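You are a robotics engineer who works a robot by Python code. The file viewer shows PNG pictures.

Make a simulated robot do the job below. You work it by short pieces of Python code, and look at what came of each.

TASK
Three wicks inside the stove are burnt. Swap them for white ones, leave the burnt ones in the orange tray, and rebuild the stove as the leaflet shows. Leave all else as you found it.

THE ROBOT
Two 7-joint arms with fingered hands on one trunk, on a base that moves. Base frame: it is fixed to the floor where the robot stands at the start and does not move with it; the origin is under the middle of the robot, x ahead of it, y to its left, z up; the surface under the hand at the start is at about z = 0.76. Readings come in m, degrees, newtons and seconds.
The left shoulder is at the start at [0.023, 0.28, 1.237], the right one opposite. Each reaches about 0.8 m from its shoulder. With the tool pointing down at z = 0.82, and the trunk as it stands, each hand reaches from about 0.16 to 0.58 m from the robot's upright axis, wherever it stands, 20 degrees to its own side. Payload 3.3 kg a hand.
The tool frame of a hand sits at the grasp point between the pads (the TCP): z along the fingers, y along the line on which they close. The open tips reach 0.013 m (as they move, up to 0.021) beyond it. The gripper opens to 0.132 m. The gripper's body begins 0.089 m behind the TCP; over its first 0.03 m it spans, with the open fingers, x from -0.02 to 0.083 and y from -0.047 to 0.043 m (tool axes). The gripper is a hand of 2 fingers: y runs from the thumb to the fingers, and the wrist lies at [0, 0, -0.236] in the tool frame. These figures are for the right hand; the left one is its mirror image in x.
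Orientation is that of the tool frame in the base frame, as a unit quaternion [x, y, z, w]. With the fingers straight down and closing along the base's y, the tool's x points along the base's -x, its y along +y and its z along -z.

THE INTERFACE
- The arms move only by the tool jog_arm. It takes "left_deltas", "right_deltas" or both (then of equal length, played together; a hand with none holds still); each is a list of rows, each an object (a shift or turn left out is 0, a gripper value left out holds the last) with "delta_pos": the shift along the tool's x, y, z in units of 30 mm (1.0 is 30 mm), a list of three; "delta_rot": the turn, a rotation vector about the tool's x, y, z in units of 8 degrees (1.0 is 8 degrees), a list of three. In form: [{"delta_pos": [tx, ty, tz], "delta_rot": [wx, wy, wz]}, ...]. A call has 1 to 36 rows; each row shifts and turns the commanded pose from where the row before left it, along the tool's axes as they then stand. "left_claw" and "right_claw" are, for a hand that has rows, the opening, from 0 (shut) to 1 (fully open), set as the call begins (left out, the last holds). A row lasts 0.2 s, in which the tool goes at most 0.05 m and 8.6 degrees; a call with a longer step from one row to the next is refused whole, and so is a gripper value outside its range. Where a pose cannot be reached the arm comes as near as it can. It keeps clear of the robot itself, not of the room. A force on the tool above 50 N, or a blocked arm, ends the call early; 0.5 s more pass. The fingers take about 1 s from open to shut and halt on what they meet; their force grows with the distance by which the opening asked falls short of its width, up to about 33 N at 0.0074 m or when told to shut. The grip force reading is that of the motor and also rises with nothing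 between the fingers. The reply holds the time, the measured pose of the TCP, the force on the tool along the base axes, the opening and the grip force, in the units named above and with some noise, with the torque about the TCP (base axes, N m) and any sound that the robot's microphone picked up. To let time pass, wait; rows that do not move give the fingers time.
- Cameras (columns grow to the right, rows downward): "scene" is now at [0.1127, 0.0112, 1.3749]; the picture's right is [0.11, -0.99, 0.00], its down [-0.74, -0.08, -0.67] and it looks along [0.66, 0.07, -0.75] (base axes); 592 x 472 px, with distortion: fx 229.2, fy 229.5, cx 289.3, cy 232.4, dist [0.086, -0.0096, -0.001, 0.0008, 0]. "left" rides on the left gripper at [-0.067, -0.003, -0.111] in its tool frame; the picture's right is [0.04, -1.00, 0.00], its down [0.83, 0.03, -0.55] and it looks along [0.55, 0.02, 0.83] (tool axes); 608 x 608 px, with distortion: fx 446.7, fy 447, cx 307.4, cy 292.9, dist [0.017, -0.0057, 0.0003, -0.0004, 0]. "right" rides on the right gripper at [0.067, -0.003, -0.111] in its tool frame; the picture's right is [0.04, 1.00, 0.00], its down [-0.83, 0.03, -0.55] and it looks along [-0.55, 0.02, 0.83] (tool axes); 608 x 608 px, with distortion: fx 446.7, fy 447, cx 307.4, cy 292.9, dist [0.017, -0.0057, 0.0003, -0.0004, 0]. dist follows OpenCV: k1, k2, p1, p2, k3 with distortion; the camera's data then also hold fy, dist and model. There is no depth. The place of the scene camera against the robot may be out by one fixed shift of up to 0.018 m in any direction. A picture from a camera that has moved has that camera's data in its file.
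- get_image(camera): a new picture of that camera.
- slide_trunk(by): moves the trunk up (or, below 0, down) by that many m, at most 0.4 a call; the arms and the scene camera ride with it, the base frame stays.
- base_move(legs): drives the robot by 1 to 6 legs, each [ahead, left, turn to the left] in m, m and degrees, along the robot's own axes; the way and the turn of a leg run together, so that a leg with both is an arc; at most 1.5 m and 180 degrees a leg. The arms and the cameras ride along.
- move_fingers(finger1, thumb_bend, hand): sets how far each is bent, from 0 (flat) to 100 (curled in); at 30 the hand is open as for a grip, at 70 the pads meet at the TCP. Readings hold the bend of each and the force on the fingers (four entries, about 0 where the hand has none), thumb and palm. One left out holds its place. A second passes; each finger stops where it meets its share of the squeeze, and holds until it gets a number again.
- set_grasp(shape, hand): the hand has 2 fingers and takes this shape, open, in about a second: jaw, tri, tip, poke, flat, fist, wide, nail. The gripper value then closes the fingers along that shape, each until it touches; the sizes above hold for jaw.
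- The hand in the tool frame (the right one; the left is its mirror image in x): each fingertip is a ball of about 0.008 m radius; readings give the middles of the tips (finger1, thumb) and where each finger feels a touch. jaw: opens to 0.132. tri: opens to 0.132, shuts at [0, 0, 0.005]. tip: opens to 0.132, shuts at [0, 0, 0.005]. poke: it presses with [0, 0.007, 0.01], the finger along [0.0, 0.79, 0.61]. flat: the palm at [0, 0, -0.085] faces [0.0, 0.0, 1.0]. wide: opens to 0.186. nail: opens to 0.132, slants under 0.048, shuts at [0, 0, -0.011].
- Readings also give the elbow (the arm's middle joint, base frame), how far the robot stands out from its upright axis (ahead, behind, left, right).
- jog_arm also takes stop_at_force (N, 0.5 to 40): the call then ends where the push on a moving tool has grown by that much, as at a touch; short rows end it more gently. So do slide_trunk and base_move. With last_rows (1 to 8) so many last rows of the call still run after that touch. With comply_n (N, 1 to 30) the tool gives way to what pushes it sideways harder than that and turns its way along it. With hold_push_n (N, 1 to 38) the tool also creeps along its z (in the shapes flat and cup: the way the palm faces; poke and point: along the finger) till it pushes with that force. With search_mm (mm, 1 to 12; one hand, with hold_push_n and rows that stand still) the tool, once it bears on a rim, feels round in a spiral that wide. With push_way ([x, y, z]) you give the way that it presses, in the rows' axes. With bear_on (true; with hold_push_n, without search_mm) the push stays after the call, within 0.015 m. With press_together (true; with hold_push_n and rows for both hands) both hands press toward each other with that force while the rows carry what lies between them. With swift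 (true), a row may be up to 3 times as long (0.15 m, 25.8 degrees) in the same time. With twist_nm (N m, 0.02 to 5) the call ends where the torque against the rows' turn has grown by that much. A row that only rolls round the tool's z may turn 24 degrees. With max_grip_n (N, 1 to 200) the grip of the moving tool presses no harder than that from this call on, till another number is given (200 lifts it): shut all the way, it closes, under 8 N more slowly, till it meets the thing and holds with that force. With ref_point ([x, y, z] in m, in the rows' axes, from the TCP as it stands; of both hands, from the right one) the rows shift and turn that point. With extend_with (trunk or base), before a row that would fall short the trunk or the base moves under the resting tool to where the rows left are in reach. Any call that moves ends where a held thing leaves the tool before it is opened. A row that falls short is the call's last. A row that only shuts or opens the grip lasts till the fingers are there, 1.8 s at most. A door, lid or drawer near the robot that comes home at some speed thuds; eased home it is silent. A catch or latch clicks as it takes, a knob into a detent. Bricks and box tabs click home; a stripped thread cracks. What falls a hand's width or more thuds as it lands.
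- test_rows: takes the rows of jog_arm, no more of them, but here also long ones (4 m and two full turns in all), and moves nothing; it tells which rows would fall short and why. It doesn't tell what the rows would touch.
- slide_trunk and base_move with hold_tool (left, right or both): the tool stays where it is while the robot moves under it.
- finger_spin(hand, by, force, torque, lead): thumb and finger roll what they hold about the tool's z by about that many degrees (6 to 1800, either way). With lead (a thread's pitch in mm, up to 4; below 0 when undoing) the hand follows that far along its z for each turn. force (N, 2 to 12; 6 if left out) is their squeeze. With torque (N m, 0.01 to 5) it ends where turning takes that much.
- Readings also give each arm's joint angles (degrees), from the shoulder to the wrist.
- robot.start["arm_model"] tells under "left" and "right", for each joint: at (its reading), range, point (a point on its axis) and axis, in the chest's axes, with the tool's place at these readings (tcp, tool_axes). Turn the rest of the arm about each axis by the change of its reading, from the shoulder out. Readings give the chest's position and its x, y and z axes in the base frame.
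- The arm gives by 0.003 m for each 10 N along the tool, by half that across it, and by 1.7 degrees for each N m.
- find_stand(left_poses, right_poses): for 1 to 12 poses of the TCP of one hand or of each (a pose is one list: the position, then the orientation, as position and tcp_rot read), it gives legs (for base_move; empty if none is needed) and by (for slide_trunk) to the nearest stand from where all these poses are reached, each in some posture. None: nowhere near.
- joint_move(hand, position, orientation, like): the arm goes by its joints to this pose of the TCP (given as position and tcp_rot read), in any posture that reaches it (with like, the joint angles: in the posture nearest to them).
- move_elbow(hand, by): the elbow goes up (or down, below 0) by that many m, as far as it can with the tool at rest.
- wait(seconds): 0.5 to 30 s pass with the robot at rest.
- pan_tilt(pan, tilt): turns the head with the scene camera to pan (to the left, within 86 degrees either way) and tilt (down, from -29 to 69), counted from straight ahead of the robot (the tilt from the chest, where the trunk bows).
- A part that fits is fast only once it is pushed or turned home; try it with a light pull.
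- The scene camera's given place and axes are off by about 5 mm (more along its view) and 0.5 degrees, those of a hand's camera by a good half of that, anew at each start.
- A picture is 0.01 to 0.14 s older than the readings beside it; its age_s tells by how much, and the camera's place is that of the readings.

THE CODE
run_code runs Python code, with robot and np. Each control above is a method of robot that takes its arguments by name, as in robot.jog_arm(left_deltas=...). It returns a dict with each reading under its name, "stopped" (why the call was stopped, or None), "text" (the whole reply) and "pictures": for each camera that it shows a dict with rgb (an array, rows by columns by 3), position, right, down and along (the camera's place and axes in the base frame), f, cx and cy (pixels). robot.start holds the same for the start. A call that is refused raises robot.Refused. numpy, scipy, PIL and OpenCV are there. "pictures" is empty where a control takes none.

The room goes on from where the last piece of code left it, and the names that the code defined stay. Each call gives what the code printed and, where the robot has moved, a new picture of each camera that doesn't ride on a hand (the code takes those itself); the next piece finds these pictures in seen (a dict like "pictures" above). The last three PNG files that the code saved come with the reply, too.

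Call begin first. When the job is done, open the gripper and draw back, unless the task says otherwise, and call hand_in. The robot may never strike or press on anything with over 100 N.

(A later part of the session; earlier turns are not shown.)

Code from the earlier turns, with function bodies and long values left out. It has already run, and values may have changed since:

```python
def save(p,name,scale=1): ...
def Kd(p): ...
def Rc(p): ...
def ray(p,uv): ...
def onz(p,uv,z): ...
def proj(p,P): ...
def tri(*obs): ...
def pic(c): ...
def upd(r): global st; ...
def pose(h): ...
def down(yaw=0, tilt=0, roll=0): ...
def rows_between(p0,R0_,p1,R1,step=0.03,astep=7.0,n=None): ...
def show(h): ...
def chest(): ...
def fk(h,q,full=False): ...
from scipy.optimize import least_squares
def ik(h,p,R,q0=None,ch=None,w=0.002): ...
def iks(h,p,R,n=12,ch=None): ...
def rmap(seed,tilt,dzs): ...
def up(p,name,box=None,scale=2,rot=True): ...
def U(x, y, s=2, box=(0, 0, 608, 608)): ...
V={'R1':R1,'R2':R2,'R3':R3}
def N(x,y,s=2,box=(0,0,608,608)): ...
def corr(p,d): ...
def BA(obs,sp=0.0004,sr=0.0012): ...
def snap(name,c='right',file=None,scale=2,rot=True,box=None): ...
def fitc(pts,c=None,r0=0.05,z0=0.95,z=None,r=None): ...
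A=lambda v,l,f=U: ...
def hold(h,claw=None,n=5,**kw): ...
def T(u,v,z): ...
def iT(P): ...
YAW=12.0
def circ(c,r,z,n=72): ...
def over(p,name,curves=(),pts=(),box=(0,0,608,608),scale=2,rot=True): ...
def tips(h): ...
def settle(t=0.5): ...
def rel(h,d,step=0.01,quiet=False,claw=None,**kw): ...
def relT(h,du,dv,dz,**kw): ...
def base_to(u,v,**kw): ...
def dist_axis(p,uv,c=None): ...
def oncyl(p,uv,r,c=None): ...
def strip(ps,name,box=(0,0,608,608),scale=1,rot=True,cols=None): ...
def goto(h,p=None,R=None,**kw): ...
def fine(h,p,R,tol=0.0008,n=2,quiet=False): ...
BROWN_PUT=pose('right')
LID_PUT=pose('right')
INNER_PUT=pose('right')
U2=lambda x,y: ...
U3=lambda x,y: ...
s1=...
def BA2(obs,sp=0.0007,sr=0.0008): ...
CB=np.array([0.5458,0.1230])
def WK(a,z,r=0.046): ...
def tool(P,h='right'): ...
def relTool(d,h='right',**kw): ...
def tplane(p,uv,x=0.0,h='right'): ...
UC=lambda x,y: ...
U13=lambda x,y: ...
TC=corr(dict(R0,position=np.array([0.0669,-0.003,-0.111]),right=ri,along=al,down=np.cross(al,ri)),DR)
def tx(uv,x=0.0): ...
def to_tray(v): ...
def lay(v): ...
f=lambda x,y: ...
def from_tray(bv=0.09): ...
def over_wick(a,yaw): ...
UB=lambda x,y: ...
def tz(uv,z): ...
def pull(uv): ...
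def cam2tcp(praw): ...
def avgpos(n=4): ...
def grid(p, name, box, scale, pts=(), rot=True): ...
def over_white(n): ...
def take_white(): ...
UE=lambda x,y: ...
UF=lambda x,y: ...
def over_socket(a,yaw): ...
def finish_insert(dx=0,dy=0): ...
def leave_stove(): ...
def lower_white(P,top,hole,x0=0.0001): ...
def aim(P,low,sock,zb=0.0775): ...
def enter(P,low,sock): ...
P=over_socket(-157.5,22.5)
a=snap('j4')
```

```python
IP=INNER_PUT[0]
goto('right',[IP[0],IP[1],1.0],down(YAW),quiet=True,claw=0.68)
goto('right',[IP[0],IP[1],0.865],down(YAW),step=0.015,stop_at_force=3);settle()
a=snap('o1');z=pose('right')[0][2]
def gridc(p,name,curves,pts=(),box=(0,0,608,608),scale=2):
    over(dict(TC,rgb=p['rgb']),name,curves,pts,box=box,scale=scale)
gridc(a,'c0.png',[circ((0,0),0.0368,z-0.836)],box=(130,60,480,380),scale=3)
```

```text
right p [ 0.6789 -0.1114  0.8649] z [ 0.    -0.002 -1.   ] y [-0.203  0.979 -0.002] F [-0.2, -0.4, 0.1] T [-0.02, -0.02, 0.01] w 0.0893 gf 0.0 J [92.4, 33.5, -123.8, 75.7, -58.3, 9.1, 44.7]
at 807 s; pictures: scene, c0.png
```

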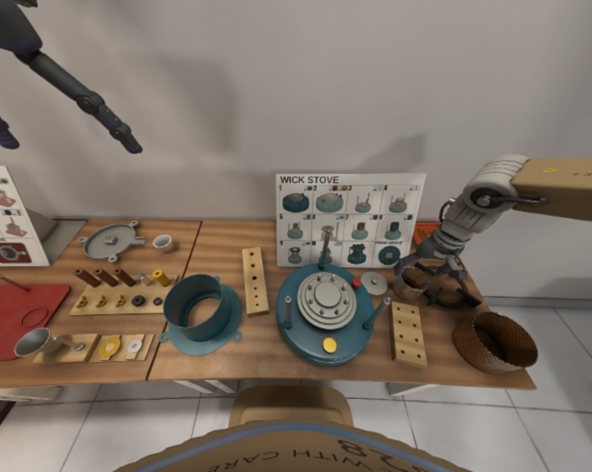

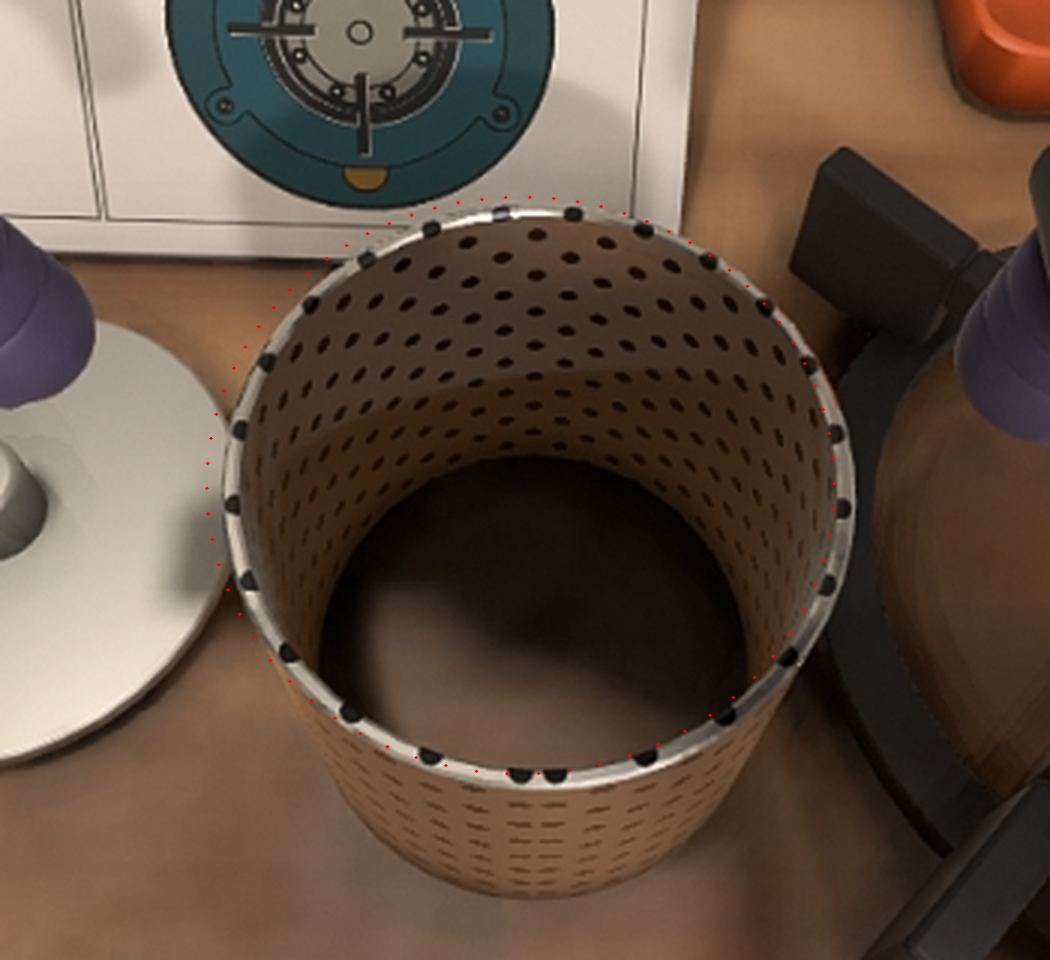

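```python
def fitT(pts,z):
    P=np.array([tz(uv,z)[:2] for uv in pts]);s=least_squares(lambda x:np.linalg.norm(P-x[:2],axis=1)-x[2],[0,0,0.04])
    print('fit c(mm)',(s.x[:2]*1000).round(1),'r',round(s.x[2]*1000,1),'res',(s.fun*1000).round(1));return s.x
UG=lambda x,y:U(x,y,3,(130,60,480,380))
c=fitT([UG(*q) for q in [(535,208),(223,490),(856,495),(538,786)]],z-0.836)
relTool([c[0],c[1]+0.0004,0],quiet=True)
r=relTool([0,0,z-0.8262],step=0.006,stop_at_force=3,quiet=True);assert not r['stopped']
hold('right',0.3,10,max_grip_n=10);settle();show('right');zg=pose('right')[0][2]
rel('right',[0,0,0.05],step=0.008,quiet=True)
goto('right',T(0.05,-0.22,1.10),down(YAW),step=0.018,quiet=True)
goto('right',[*CB,1.10],down(YAW),step=0.018,quiet=True)
goto('right',[*CB,0.985],down(YAW),step=0.008,stop_at_force=3);settle()
a=snap('o2');z=pose('right')[0][2];print(zg)
gridc(a,'c0.png',[circ((0,0),0.0368,zg-0.836),circ((0,0),0.035,zg-0.76),circ((0,0),0.0307,z-0.8962)],box=(130,40,480,400),scale=3)
```

```text
fit c(mm) [ 1.5 -2.3] r 36.7 res [-0.2  0.2  0.2 -0.2]
right p [ 0.6765 -0.1136  0.8247] z [ 0.    -0.002 -1.   ] y [-0.203  0.979 -0.002] F [0.0, -0.8, 0.7] T [-0.02, 0.0, 0.01] w 0.0689 gf 10.1 J [86.6, 31.6, -124.2, 70.2, -54.3, 8.2, 42.7]
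right p [0.5467 0.1211 0.9842] z [ 0.    -0.002 -1.   ] y [-0.207  0.978 -0.002] F [-0.4, -0.1, -0.9] T [-0.01, 0.01, 0.01] w 0.0685 gf 10.2 J [111.7, 2.9, -116.5, 99.2, -61.8, 16.8, 95.8]
0.8247
at 829 s; pictures: scene, c0.png
```

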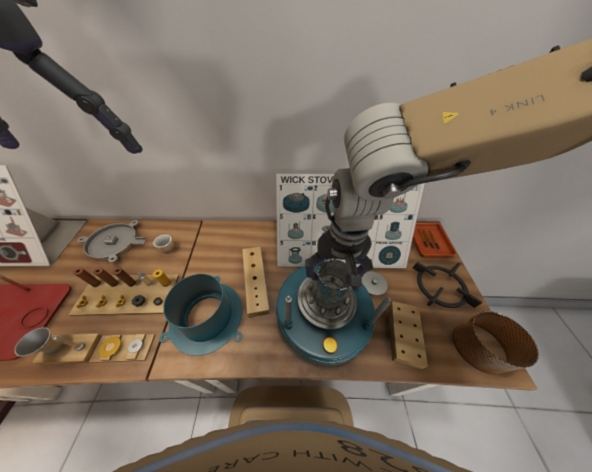

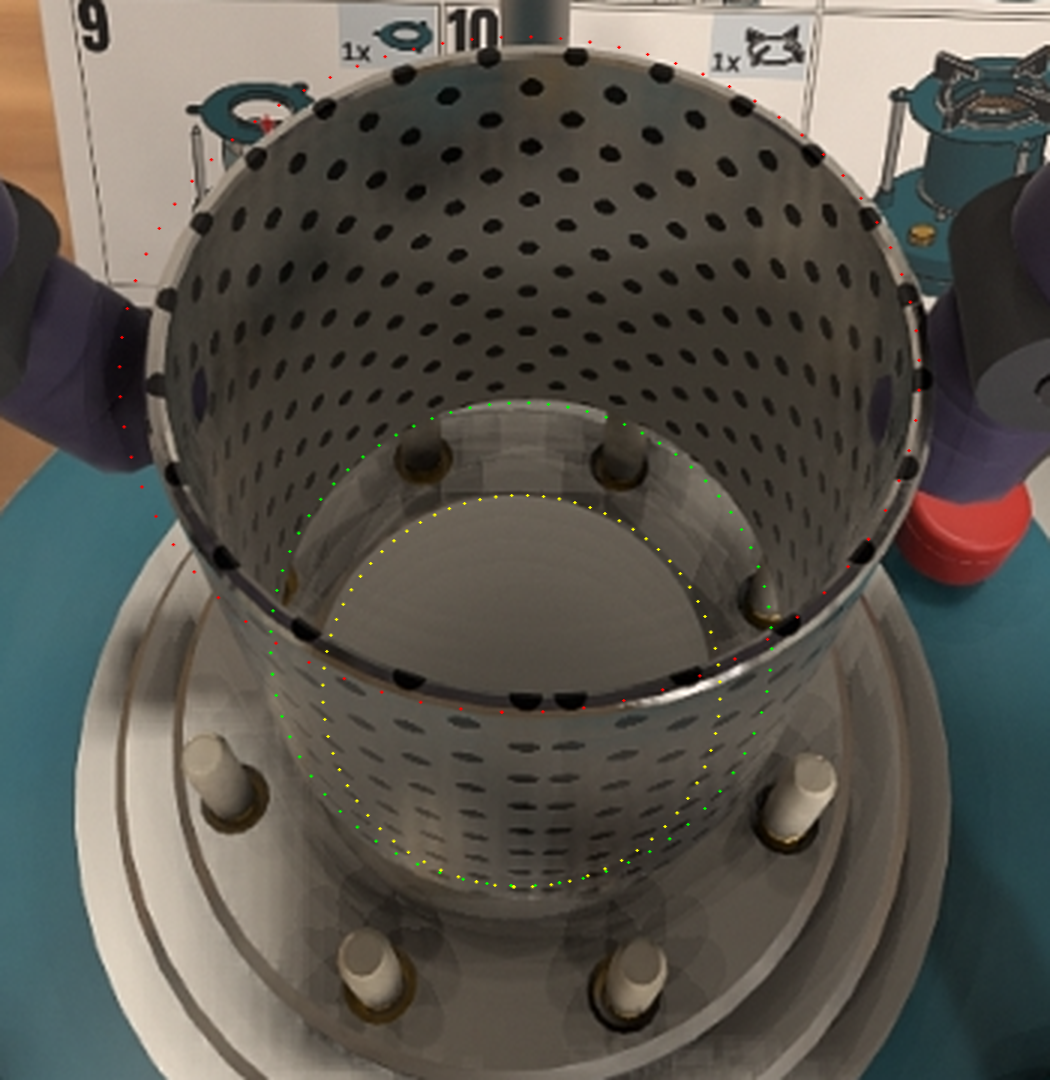

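```python
UG=lambda x,y:U(x,y,3,(130,40,480,400))
s=fitT([UG(*q) for q in [(425,458),(620,462),(234,799),(786,820),(379,987),(626,994)]],z-0.8845)
t=fitT([UG(*q) for q in [(532,44),(146,380),(934,385),(545,711)]],zg-0.836)
b=fitT([UG(*q) for q in [(525,401),(440,412),(610,416),(293,575),(765,570)]],zg-0.76)
```

```text
fit c(mm) [-0.4  1.3] r 46.4 res [-0.2  0.2 -0.1 -0.1  0.2 -0.1]
fit c(mm) [ 0.5 -1.9] r 36.2 res [ 0. -0. -0.  0.]
fit c(mm) [-1.1 -1.1] r 34.3 res [-0.2  0.6 -0.4 -0.2  0.2]
at 829 s; pictures: none, as the robot has not moved
```

```python
relTool([0,0.0024,0.012],step=0.005,quiet=True,stop_at_force=3)
r=rel('right',[0,0,-0.028],step=0.002,stop_at_force=3);settle();show('right');print('expected',0.8845+zg-0.76)
a=snap('o3');up(a,'c0.png',box=(130,40,480,400),scale=2.5)
```

```text
STOPPED: stopped in row 13 (right hand): the force on the tool changed by as much as was asked; the commanded pose now lies on the row's line, as far along as the tool got
right p [0.5439 0.1238 0.9498] z [ 0.    -0.002 -1.   ] y [-0.207  0.978 -0.002] F [-0.9, 0.0, 0.9] T [-0.06, 0.0, 0.01] w 0.0684 gf 9.6 J [107.3, 1.0, -119.8, 97.2, -58.9, 12.9, 95.5]
right p [0.544  0.1238 0.9498] z [ 0.    -0.002 -1.   ] y [-0.207  0.978 -0.002] F [-0.3, -0.3, 1.4] T [-0.05, 0.04, 0.0] w 0.0684 gf 9.9 J [107.3, 1.0, -119.8, 97.2, -58.9, 12.9, 95.5]
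expected 0.9492
at 833 s; pictures: scene, c0.png
```

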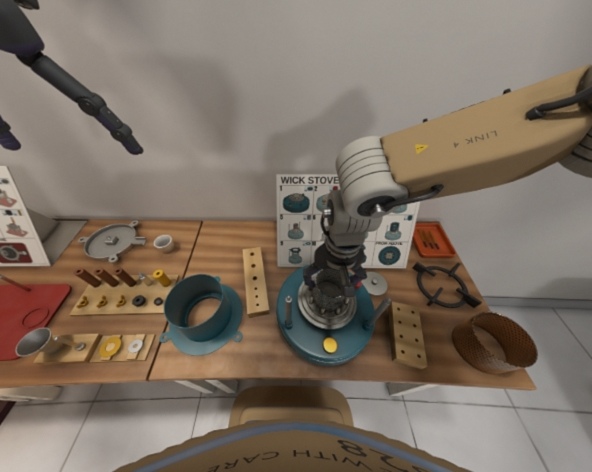

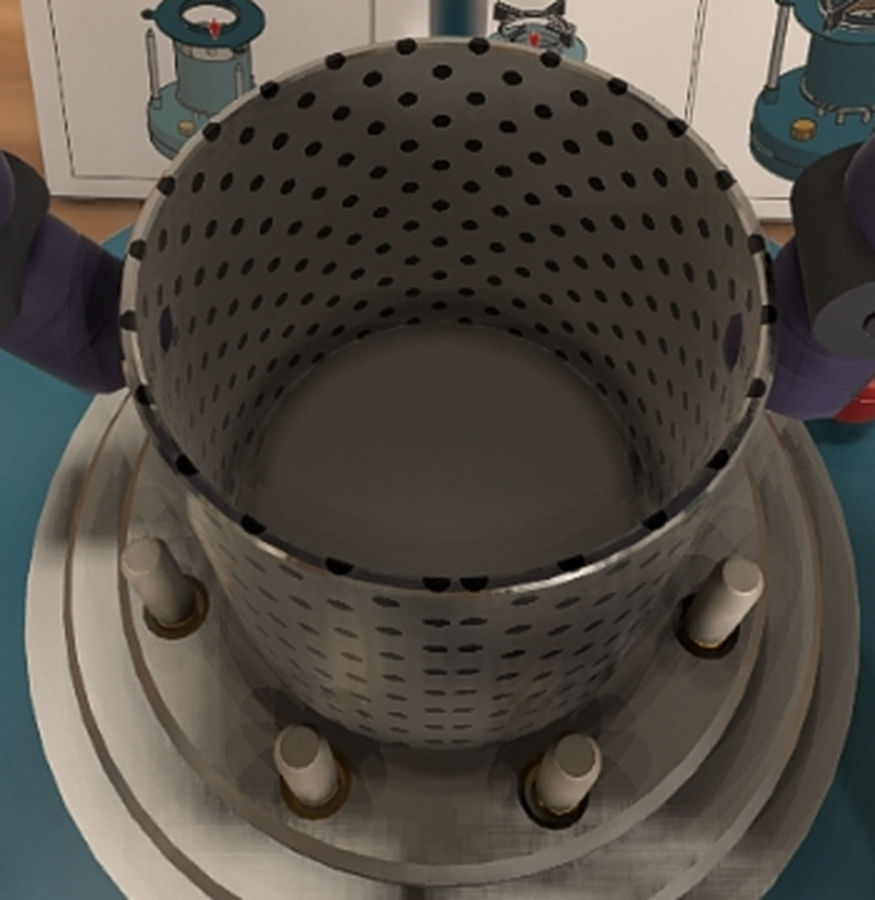

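```python
hold('right',0.68,6)
rel('right',[0,0,0.05],step=0.01,quiet=True,stop_at_force=3);settle();a=snap('o4')
over(a,'c0.png',[circ(CB,0.0368,0.960)],box=(130,20,480,380),scale=2.5)
rel('right',[0,0,0.06],step=0.02,quiet=True)
LP=LID_PUT[0]
goto('right',T(0.05,-0.18,1.06),down(YAW),quiet=True,claw=0.25)
goto('right',[LP[0],LP[1],0.92],down(YAW),step=0.02,quiet=True,stop_at_force=4)
print(goto('right',LP,down(YAW),test=True).split('\n')[0])
goto('right',[LP[0],LP[1],0.815],down(YAW),step=0.012,stop_at_force=3);settle()
a=snap('p1');z=pose('right')[0][2]
gridc(a,'c1.png',[circ((0,0),0.0075,z-0.7855,24),circ((0,0),0.04,z-0.7695)],box=(160,80,460,350),scale=3)
```

```text
every row is in reach
right p [ 0.6711 -0.0239  0.8147] z [ 0.  0. -1.] y [-0.207  0.978  0.   ] F [-0.4, 0.0, -0.4] T [0.02, -0.02, 0.03] w 0.0339 gf 0.1 J [85.2, 17.4, -126.2, 65.1, -53.0, 10.1, 53.0]
at 855 s; pictures: scene, c0.png, c1.png
```

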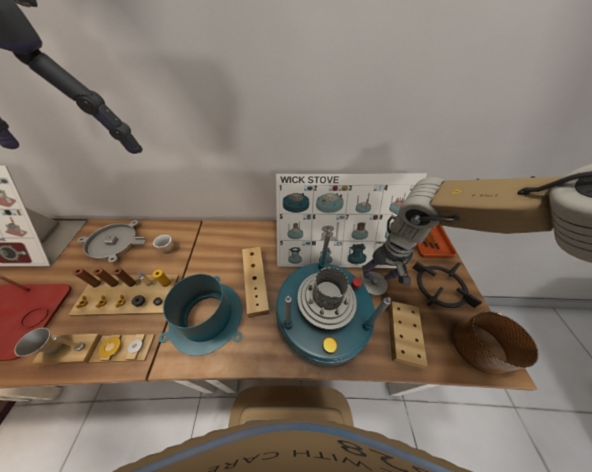

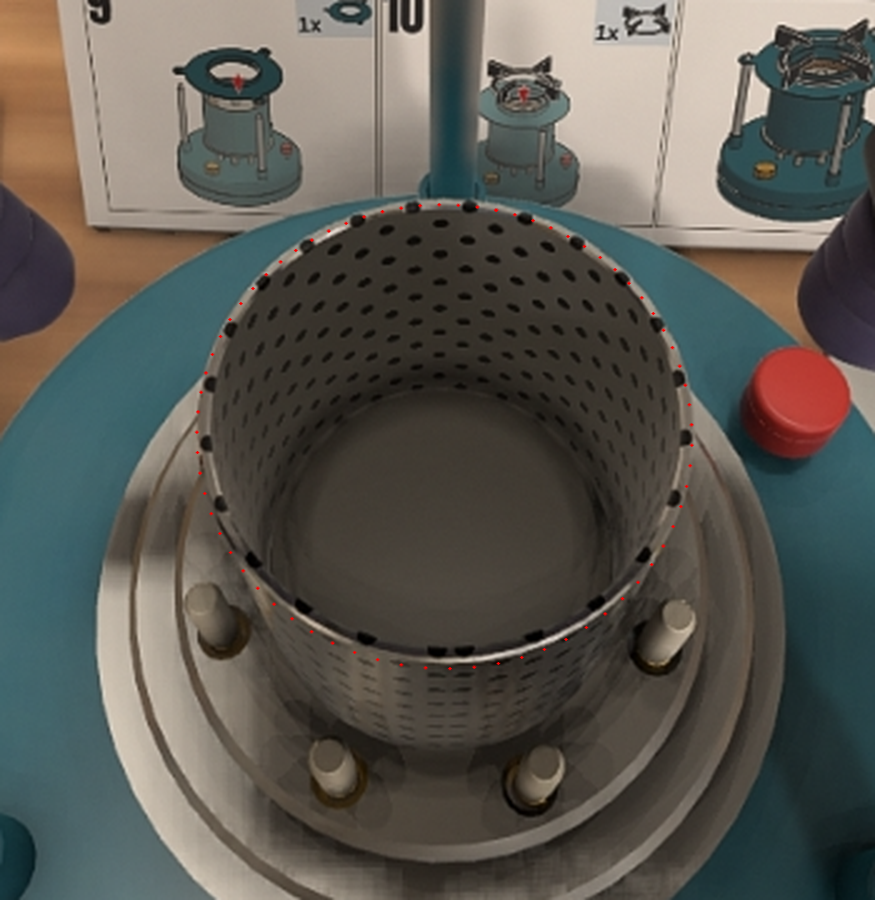

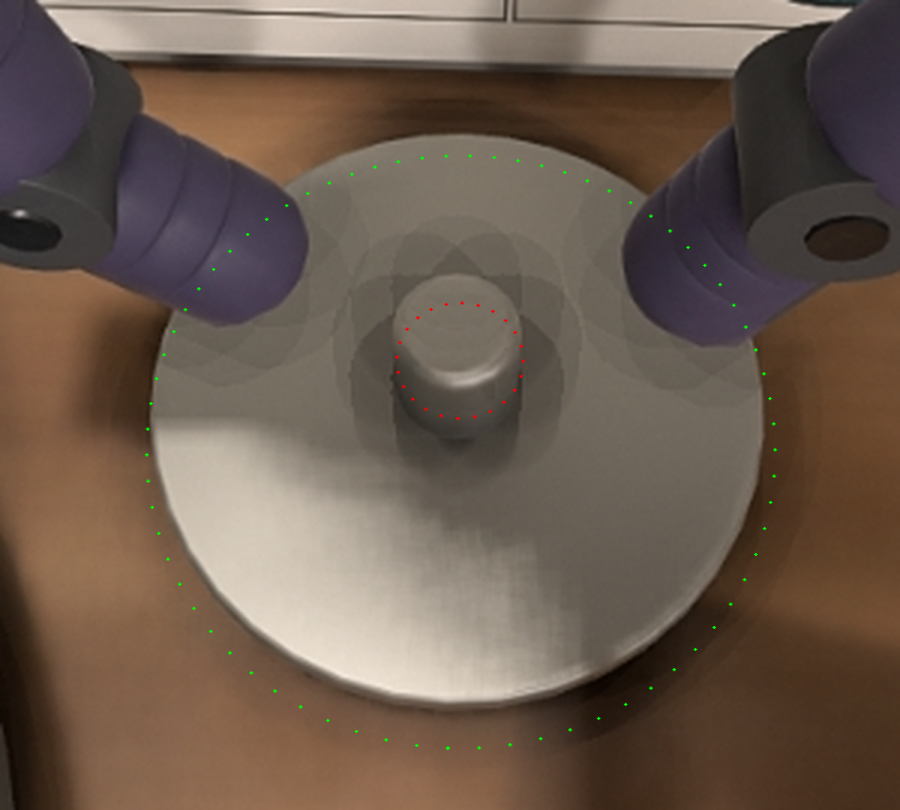

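```python
UG=lambda x,y:U(x,y,3,(160,80,460,350))
c=fitT([UG(*q) for q in [(458,134),(151,425),(763,425),(458,703)]],z-0.7695)
print(tz(UG(458,328),z-0.7855))
relTool([c[0],c[1]+0.0004,0],quiet=True)
r=relTool([0,0,z-0.784],step=0.004,stop_at_force=2.5);settle();a=snap('p2')
hold('right',0.0,12,max_grip_n=10);settle();show('right');zg=pose('right')[0][2];b=snap('p3')
rel('right',[0,0,0.03],step=0.006,quiet=True);settle();c_=snap('p4')
strip([V['h2'],a,b,c_],'m.png',box=(160,120,460,360),scale=1.5)
```

```text
fit c(mm) [-4.2  0.6] r 39.5 res [-0.  0.  0. -0.]
[-0.004   0.0003  0.0293]
right p [ 0.6756 -0.0215  0.7843] z [-0.002 -0.    -1.   ] y [-0.207  0.978  0.   ] F [0.6, -0.8, -0.5] T [0.01, 0.02, 0.0] w 0.0339 gf 0.1 J [79.3, 14.1, -125.1, 54.8, -52.1, 11.0, 48.2]
right p [ 0.6757 -0.0214  0.7841] z [ 0.  0. -1.] y [-0.207  0.978  0.   ] F [-0.5, 0.5, 0.1] T [0.03, 0.02, -0.01] w 0.0131 gf 10.0 J [79.3, 14.1, -125.1, 54.9, -52.0, 10.9, 48.3]
at 864 s; pictures: scene, m.png
```

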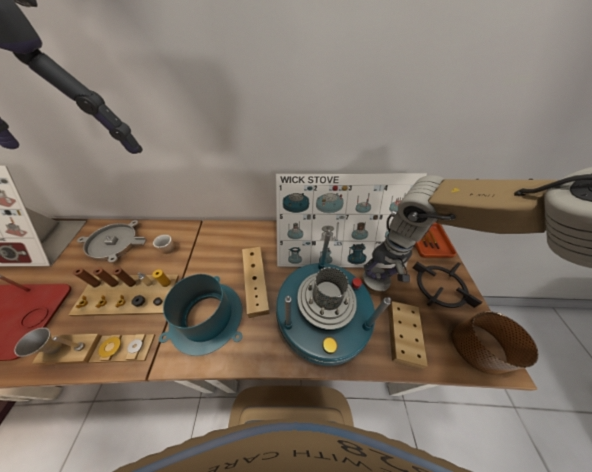

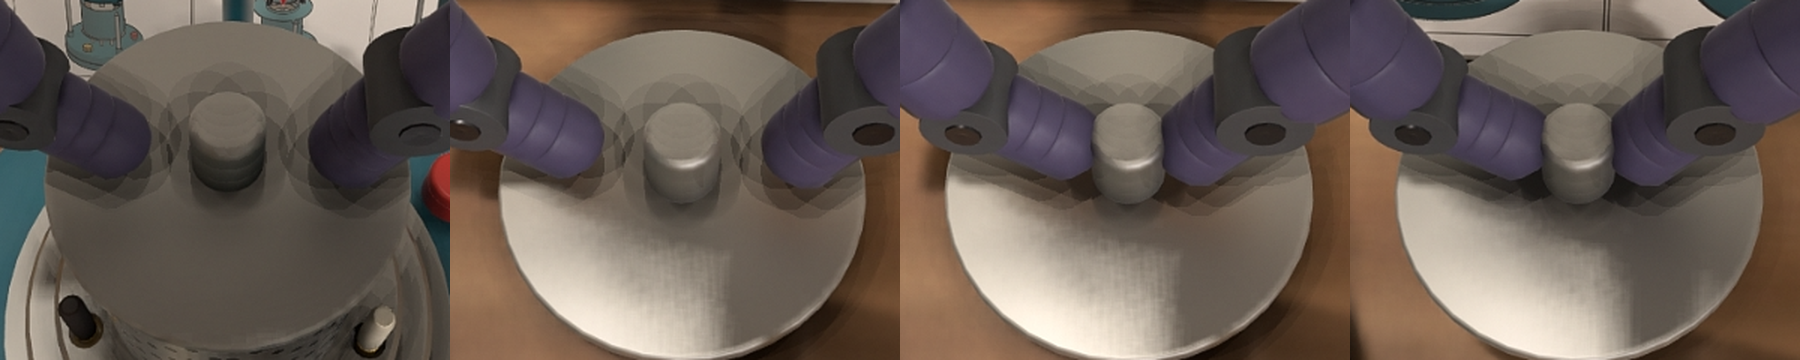

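```python
rel('right',[0,0,0.10],step=0.015,quiet=True)
goto('right',T(0.05,-0.17,1.06),down(YAW),step=0.018,quiet=True)
goto('right',[*CB,1.06],down(YAW),step=0.018,quiet=True)
goto('right',[*CB,1.0],down(YAW),step=0.008,stop_at_force=3);settle()
a=snap('p5');z=avgpos(2)[2]
gridc(a,'c0.png',[circ((0,0),0.04,zg-0.7695),circ((0,0),0.0368,z-0.960)],box=(130,20,480,380),scale=3)
```

```text
right p [0.5458 0.1222 1.    ] z [-0.004 -0.002 -1.   ] y [-0.209  0.978 -0.002] F [0.9, 0.1, -0.4] T [0.01, 0.0, -0.02] w 0.0133 gf 9.8 J [110.8, 4.1, -112.1, 99.0, -66.7, 16.8, 94.6]
avg [0.5461 0.1223 1.0003] sd mm [0.07 0.08 0.38]
at 876 s; pictures: scene, c0.png
```

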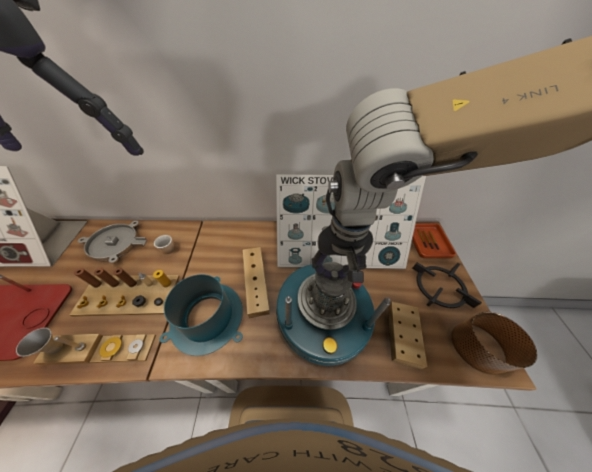

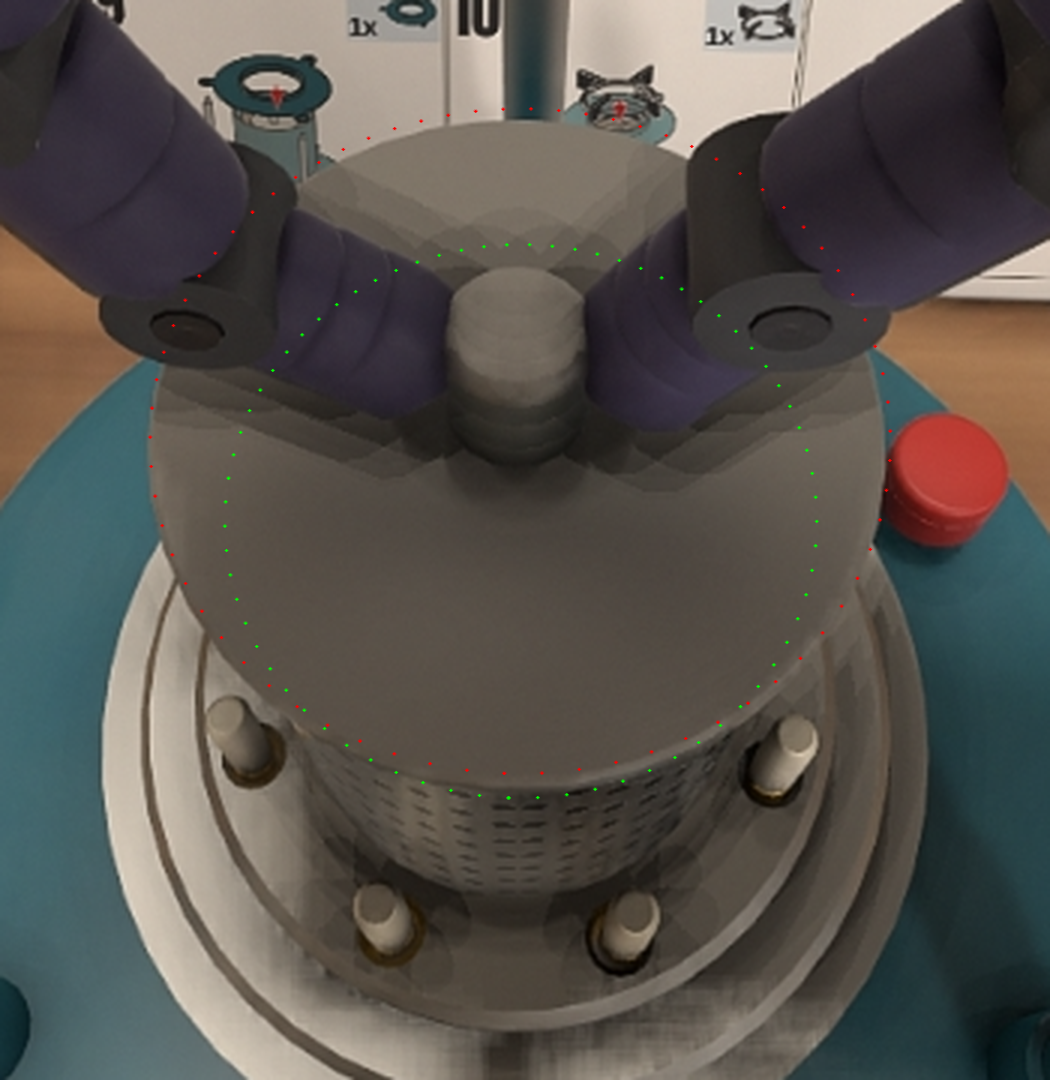

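```python
UG=lambda x,y:U(x,y,3,(130,20,480,380))
def fitR(pts,z,r):
    P=np.array([tz(uv,z)[:2] for uv in pts]);s=least_squares(lambda x:np.linalg.norm(P-x,axis=1)-r,[0,0])
    print('fit c(mm)',(s.x*1000).round(1),'res',(s.fun*1000).round(1));return s.x
s=fitR([UG(*q) for q in [(253,757),(772,775),(391,935),(622,941)]],z-0.8845,0.0462)
l=fitT([UG(*q) for q in [(522,121),(149,450),(886,455),(520,783)]],zg-0.7695)
d=s-l[:2]
relTool([d[0],d[1],0.008],step=0.004,quiet=True,stop_at_force=2.5)
r=rel('right',[0,0,-0.02],step=0.0015,stop_at_force=2.5);settle();show('right')
a=snap('p6');strip([V['h3'],a],'m.png',box=(130,60,480,380),scale=2.3)
```

```text
fit c(mm) [-1.   1.2] res [-0.   0.1  0.1 -0.1]
fit c(mm) [1.5 0.2] r 39.5 res [-0.1  0.1  0.1 -0.1]
STOPPED: stopped in row 12 (right hand): the force on the tool changed by as much as was asked; the commanded pose now lies on the row's line, as far along as the tool got
right p [0.5467 0.1227 0.9792] z [-0.002 -0.    -1.   ] y [-0.209  0.978  0.   ] F [0.4, 0.2, -0.4] T [0.0, -0.02, -0.03] w 0.0132 gf 9.5 J [107.9, 3.4, -113.6, 97.3, -65.5, 14.3, 93.6]
right p [0.5467 0.1227 0.9792] z [-0.002 -0.    -1.   ] y [-0.209  0.978  0.   ] F [0.2, 0.6, -0.5] T [0.0, 0.0, -0.01] w 0.0132 gf 9.5 J [107.9, 3.4, -113.6, 97.3, -65.5, 14.3, 93.6]
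at 881 s; pictures: scene, m.png
```

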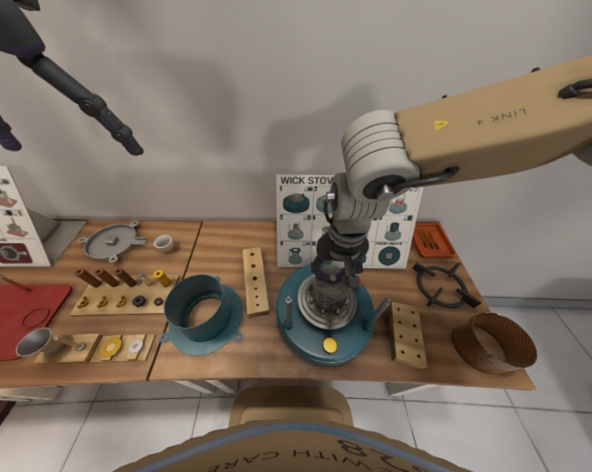

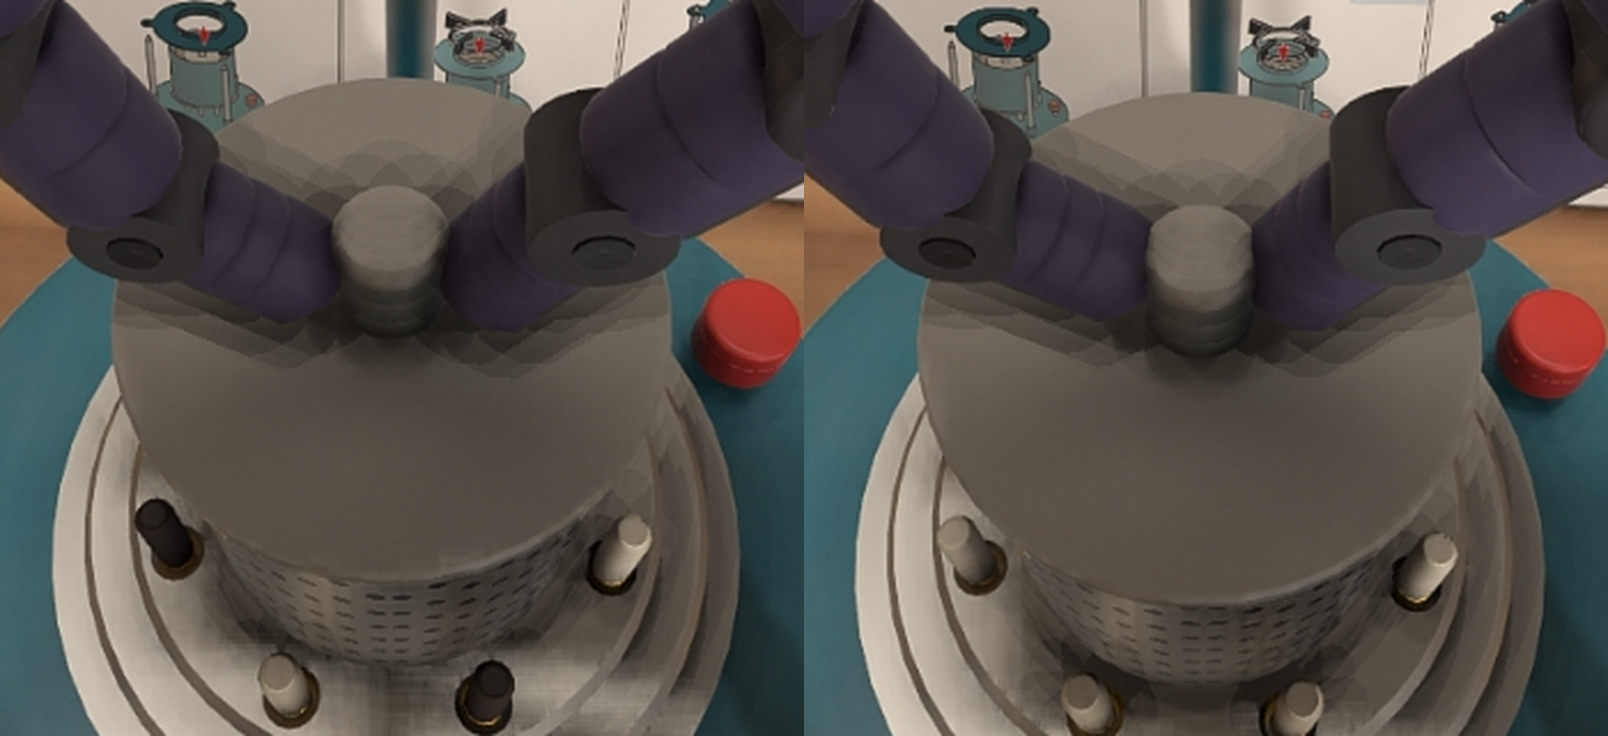

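```python
hold('right',0.25,5)
rel('right',[0,0,0.08],step=0.012,quiet=True,stop_at_force=3)
goto('right',T(0.02,-0.17,1.06),down(YAW+90,20),quiet=True,claw=0.8)
goto('right',T(0.04,-0.15,0.97),down(YAW+100,45),step=0.015,stop_at_force=4);settle();a=snap('p7')
over(a,'c1.png',[circ(CB,0.04,0.9626),circ(CB,0.037,0.8845)],[[*CB,0.979]],box=(150,130,460,400),scale=3.8)
goto('right',T(0.02,-0.19,1.05),down(YAW+90,20),quiet=True)
```

```text
right p [ 0.6154 -0.0124  0.9715] z [-0.271  0.656 -0.704] y [-0.926 -0.379  0.003] F [0.4, -0.7, 0.4] T [0.03, 0.05, -0.02] w 0.1045 gf 0.0 J [98.4, 49.2, -123.3, 85.7, -36.0, 45.6, -50.4]
at 898 s; pictures: scene, c1.png
```

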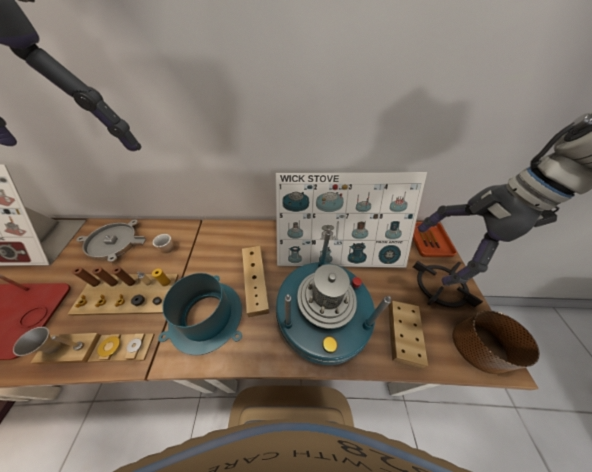

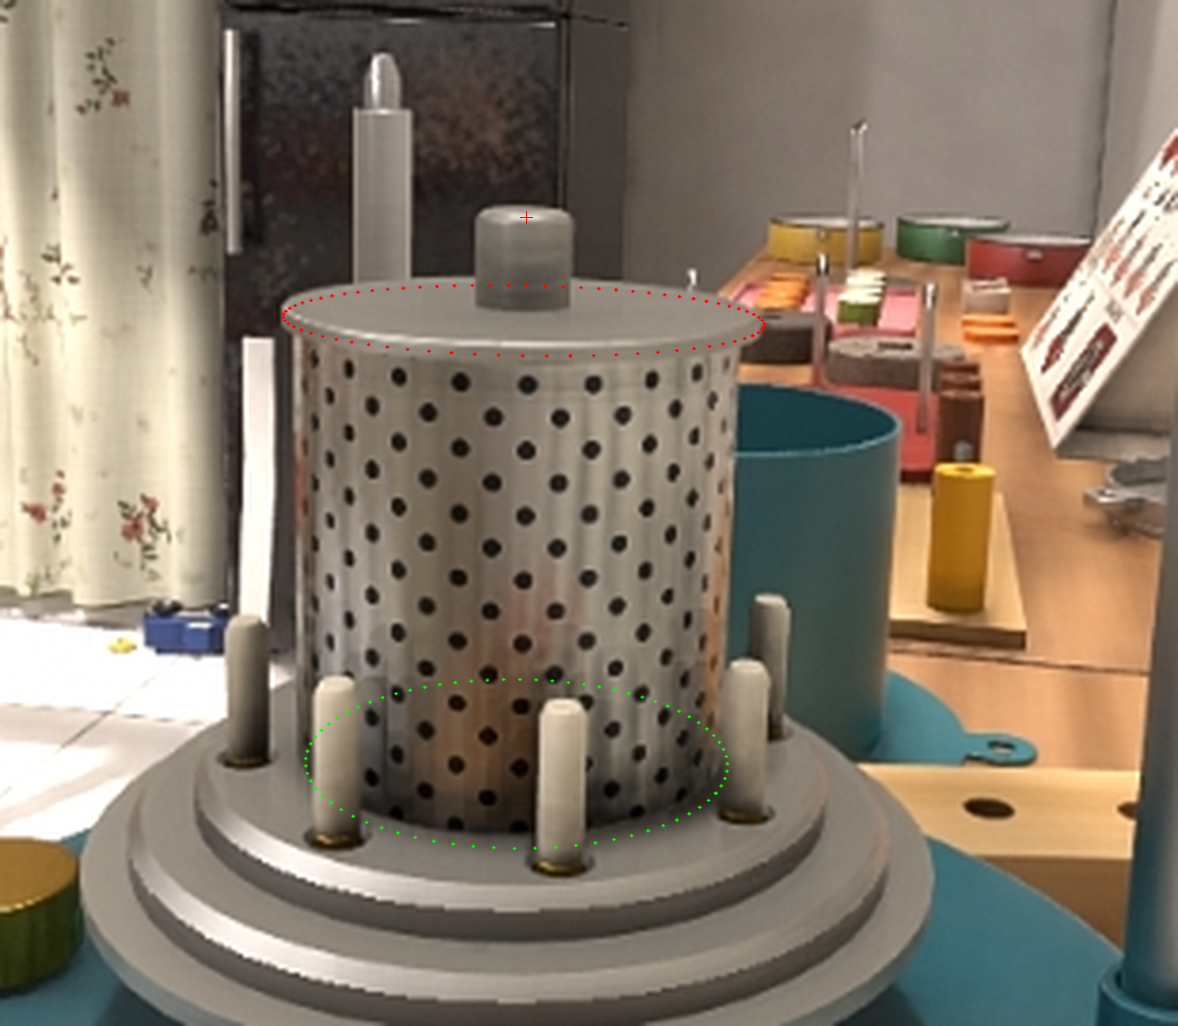

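```python
UG=lambda x,y:U(x,y,3.8,(150,130,460,400))
p=V['p7']
so={-67.5:(561,862),-112.5:(335,836),-22.5:(745,815),-157.5:(245,760)}
to={-67.5:(562,705),-112.5:(334,682),-22.5:(750,665),-157.5:(246,620),22.5:(771,599)}
def f(x):
    q=corr(p,np.r_[x,0,0,0]);return np.r_[np.ravel([proj(q,WK(k,0.8845))[0]-UG(*v) for k,v in so.items()]),np.ravel([proj(q,WK(k,0.9093,0.0457))[0]-UG(*v) for k,v in to.items()])]
s=least_squares(f,np.zeros(3),x_scale=0.001);print(s.x*1000,s.fun.round(1))
q=corr(p,np.r_[s.x,0,0,0]);over(q,'c0.png',[circ(CB,0.04,0.9626),circ(CB,0.0368,0.8845)],[[*CB,0.979]],box=(220,150,390,370),scale=5)
BP=BROWN_PUT[0]
goto('right',T(-0.06,-0.34,1.0),down(YAW),quiet=True,claw=1.0)
goto('right',[BP[0],BP[1],0.95],down(YAW),quiet=True)
goto('right',[BP[0],BP[1],0.885],down(YAW),step=0.015,stop_at_force=3);settle()
a=snap('q1');z=pose('right')[0][2]
gridc(a,'c1.png',[circ((0,0),0.058,z-0.851)],box=(90,0,520,400),scale=2.5)
```

```text
[-0.5446 -2.2397  3.0259] [ 0.3 -0.6  0.  -0.5  0.   0.7 -0.1  0.5 -0.2 -0.2 -0.4 -0.3  0.1  0.1  0.2  0.4  0.1  0.1]
right p [ 0.5557 -0.2741  0.8853] z [ 0.    -0.002 -1.   ] y [-0.207  0.978 -0.002] F [-0.7, -0.3, 0.4] T [-0.03, 0.0, -0.01] w 0.1319 gf 0.2 J [102.8, 74.6, -126.7, 108.1, -65.2, -4.7, 31.7]
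at 907 s; pictures: scene, c0.png, c1.png
```

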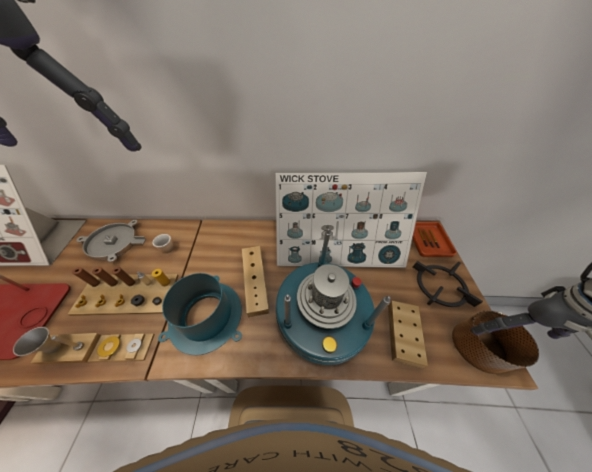

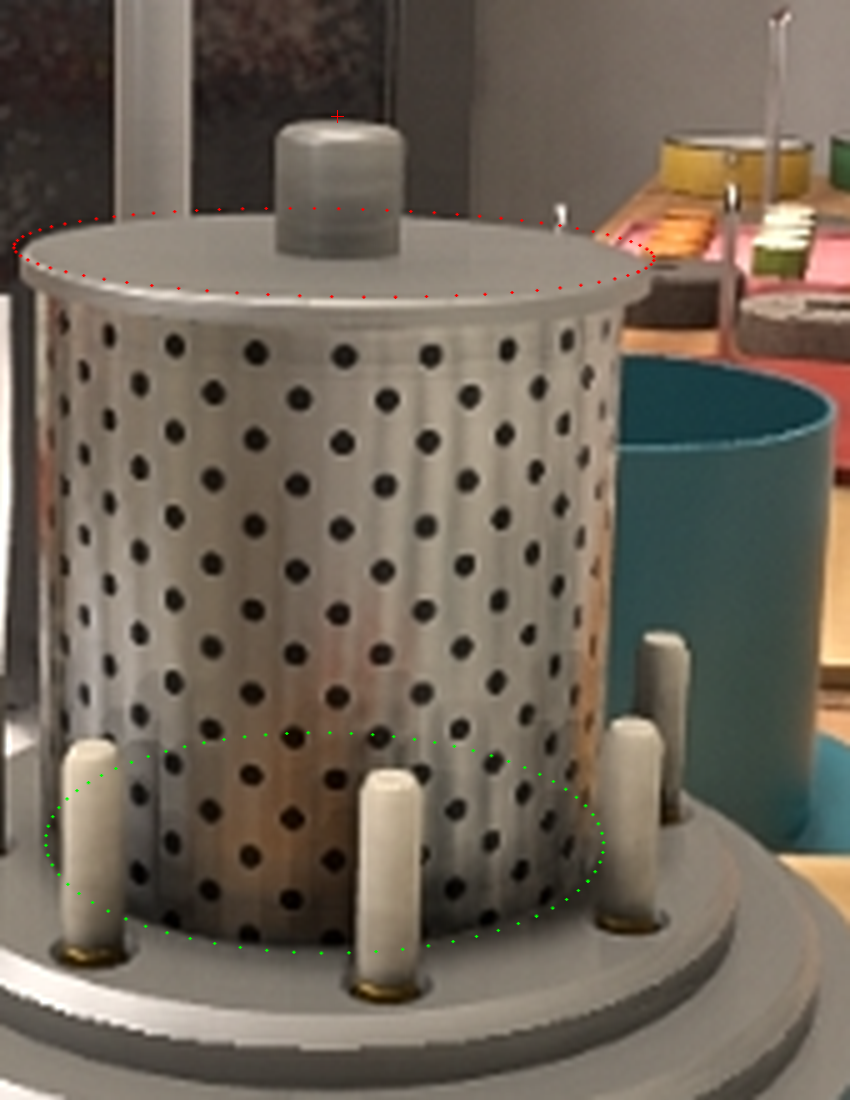

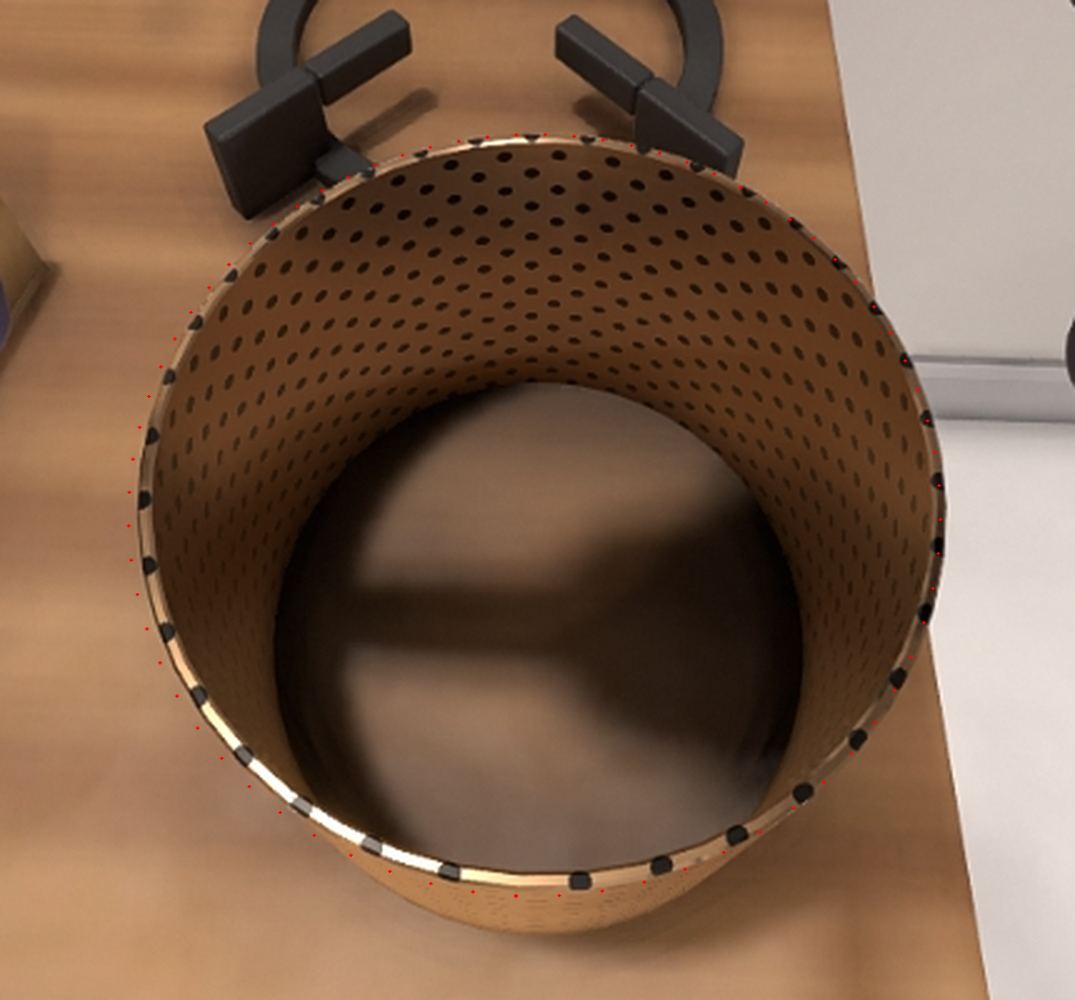

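```python
relTool([-0.0003,-0.0006,0],quiet=True)
r=relTool([0,0,z-0.8405],step=0.006,stop_at_force=3,quiet=True);assert not r['stopped']
hold('right',0.6,8,max_grip_n=12);settle();show('right');zg=pose('right')[0][2]
rel('right',[0,0,0.12],step=0.012,quiet=True)
goto('right',T(-0.02,-0.24,1.125),down(YAW),step=0.018,quiet=True)
goto('right',[*CB,1.125],down(YAW),step=0.018,quiet=True)
goto('right',[*CB,1.075],down(YAW),step=0.008,stop_at_force=3);settle();a=snap('q2');z=pose('right')[0][2]
gridc(a,'c0.png',[circ((0,0),0.058,zg-0.851),circ((0,0),0.056,zg-0.76),circ((0,0),0.04,z-0.9626)],box=(70,20,540,460),scale=2.3)
```

```text
right p [ 0.5555 -0.2742  0.8413] z [ 0.  0. -1.] y [-0.209  0.978  0.   ] F [-0.6, -0.4, 2.2] T [0.05, 0.01, -0.01] w 0.1131 gf 12.1 J [92.7, 71.8, -125.6, 102.9, -56.8, -6.5, 29.2]
right p [0.5439 0.1234 1.0748] z [-0.002 -0.002 -1.   ] y [-0.207  0.978 -0.002] F [0.0, -0.3, -0.8] T [0.0, -0.04, -0.03] w 0.1108 gf 12.6 J [125.5, 4.0, -112.9, 99.4, -64.2, 31.0, 95.7]
at 926 s; pictures: scene, c0.png
```

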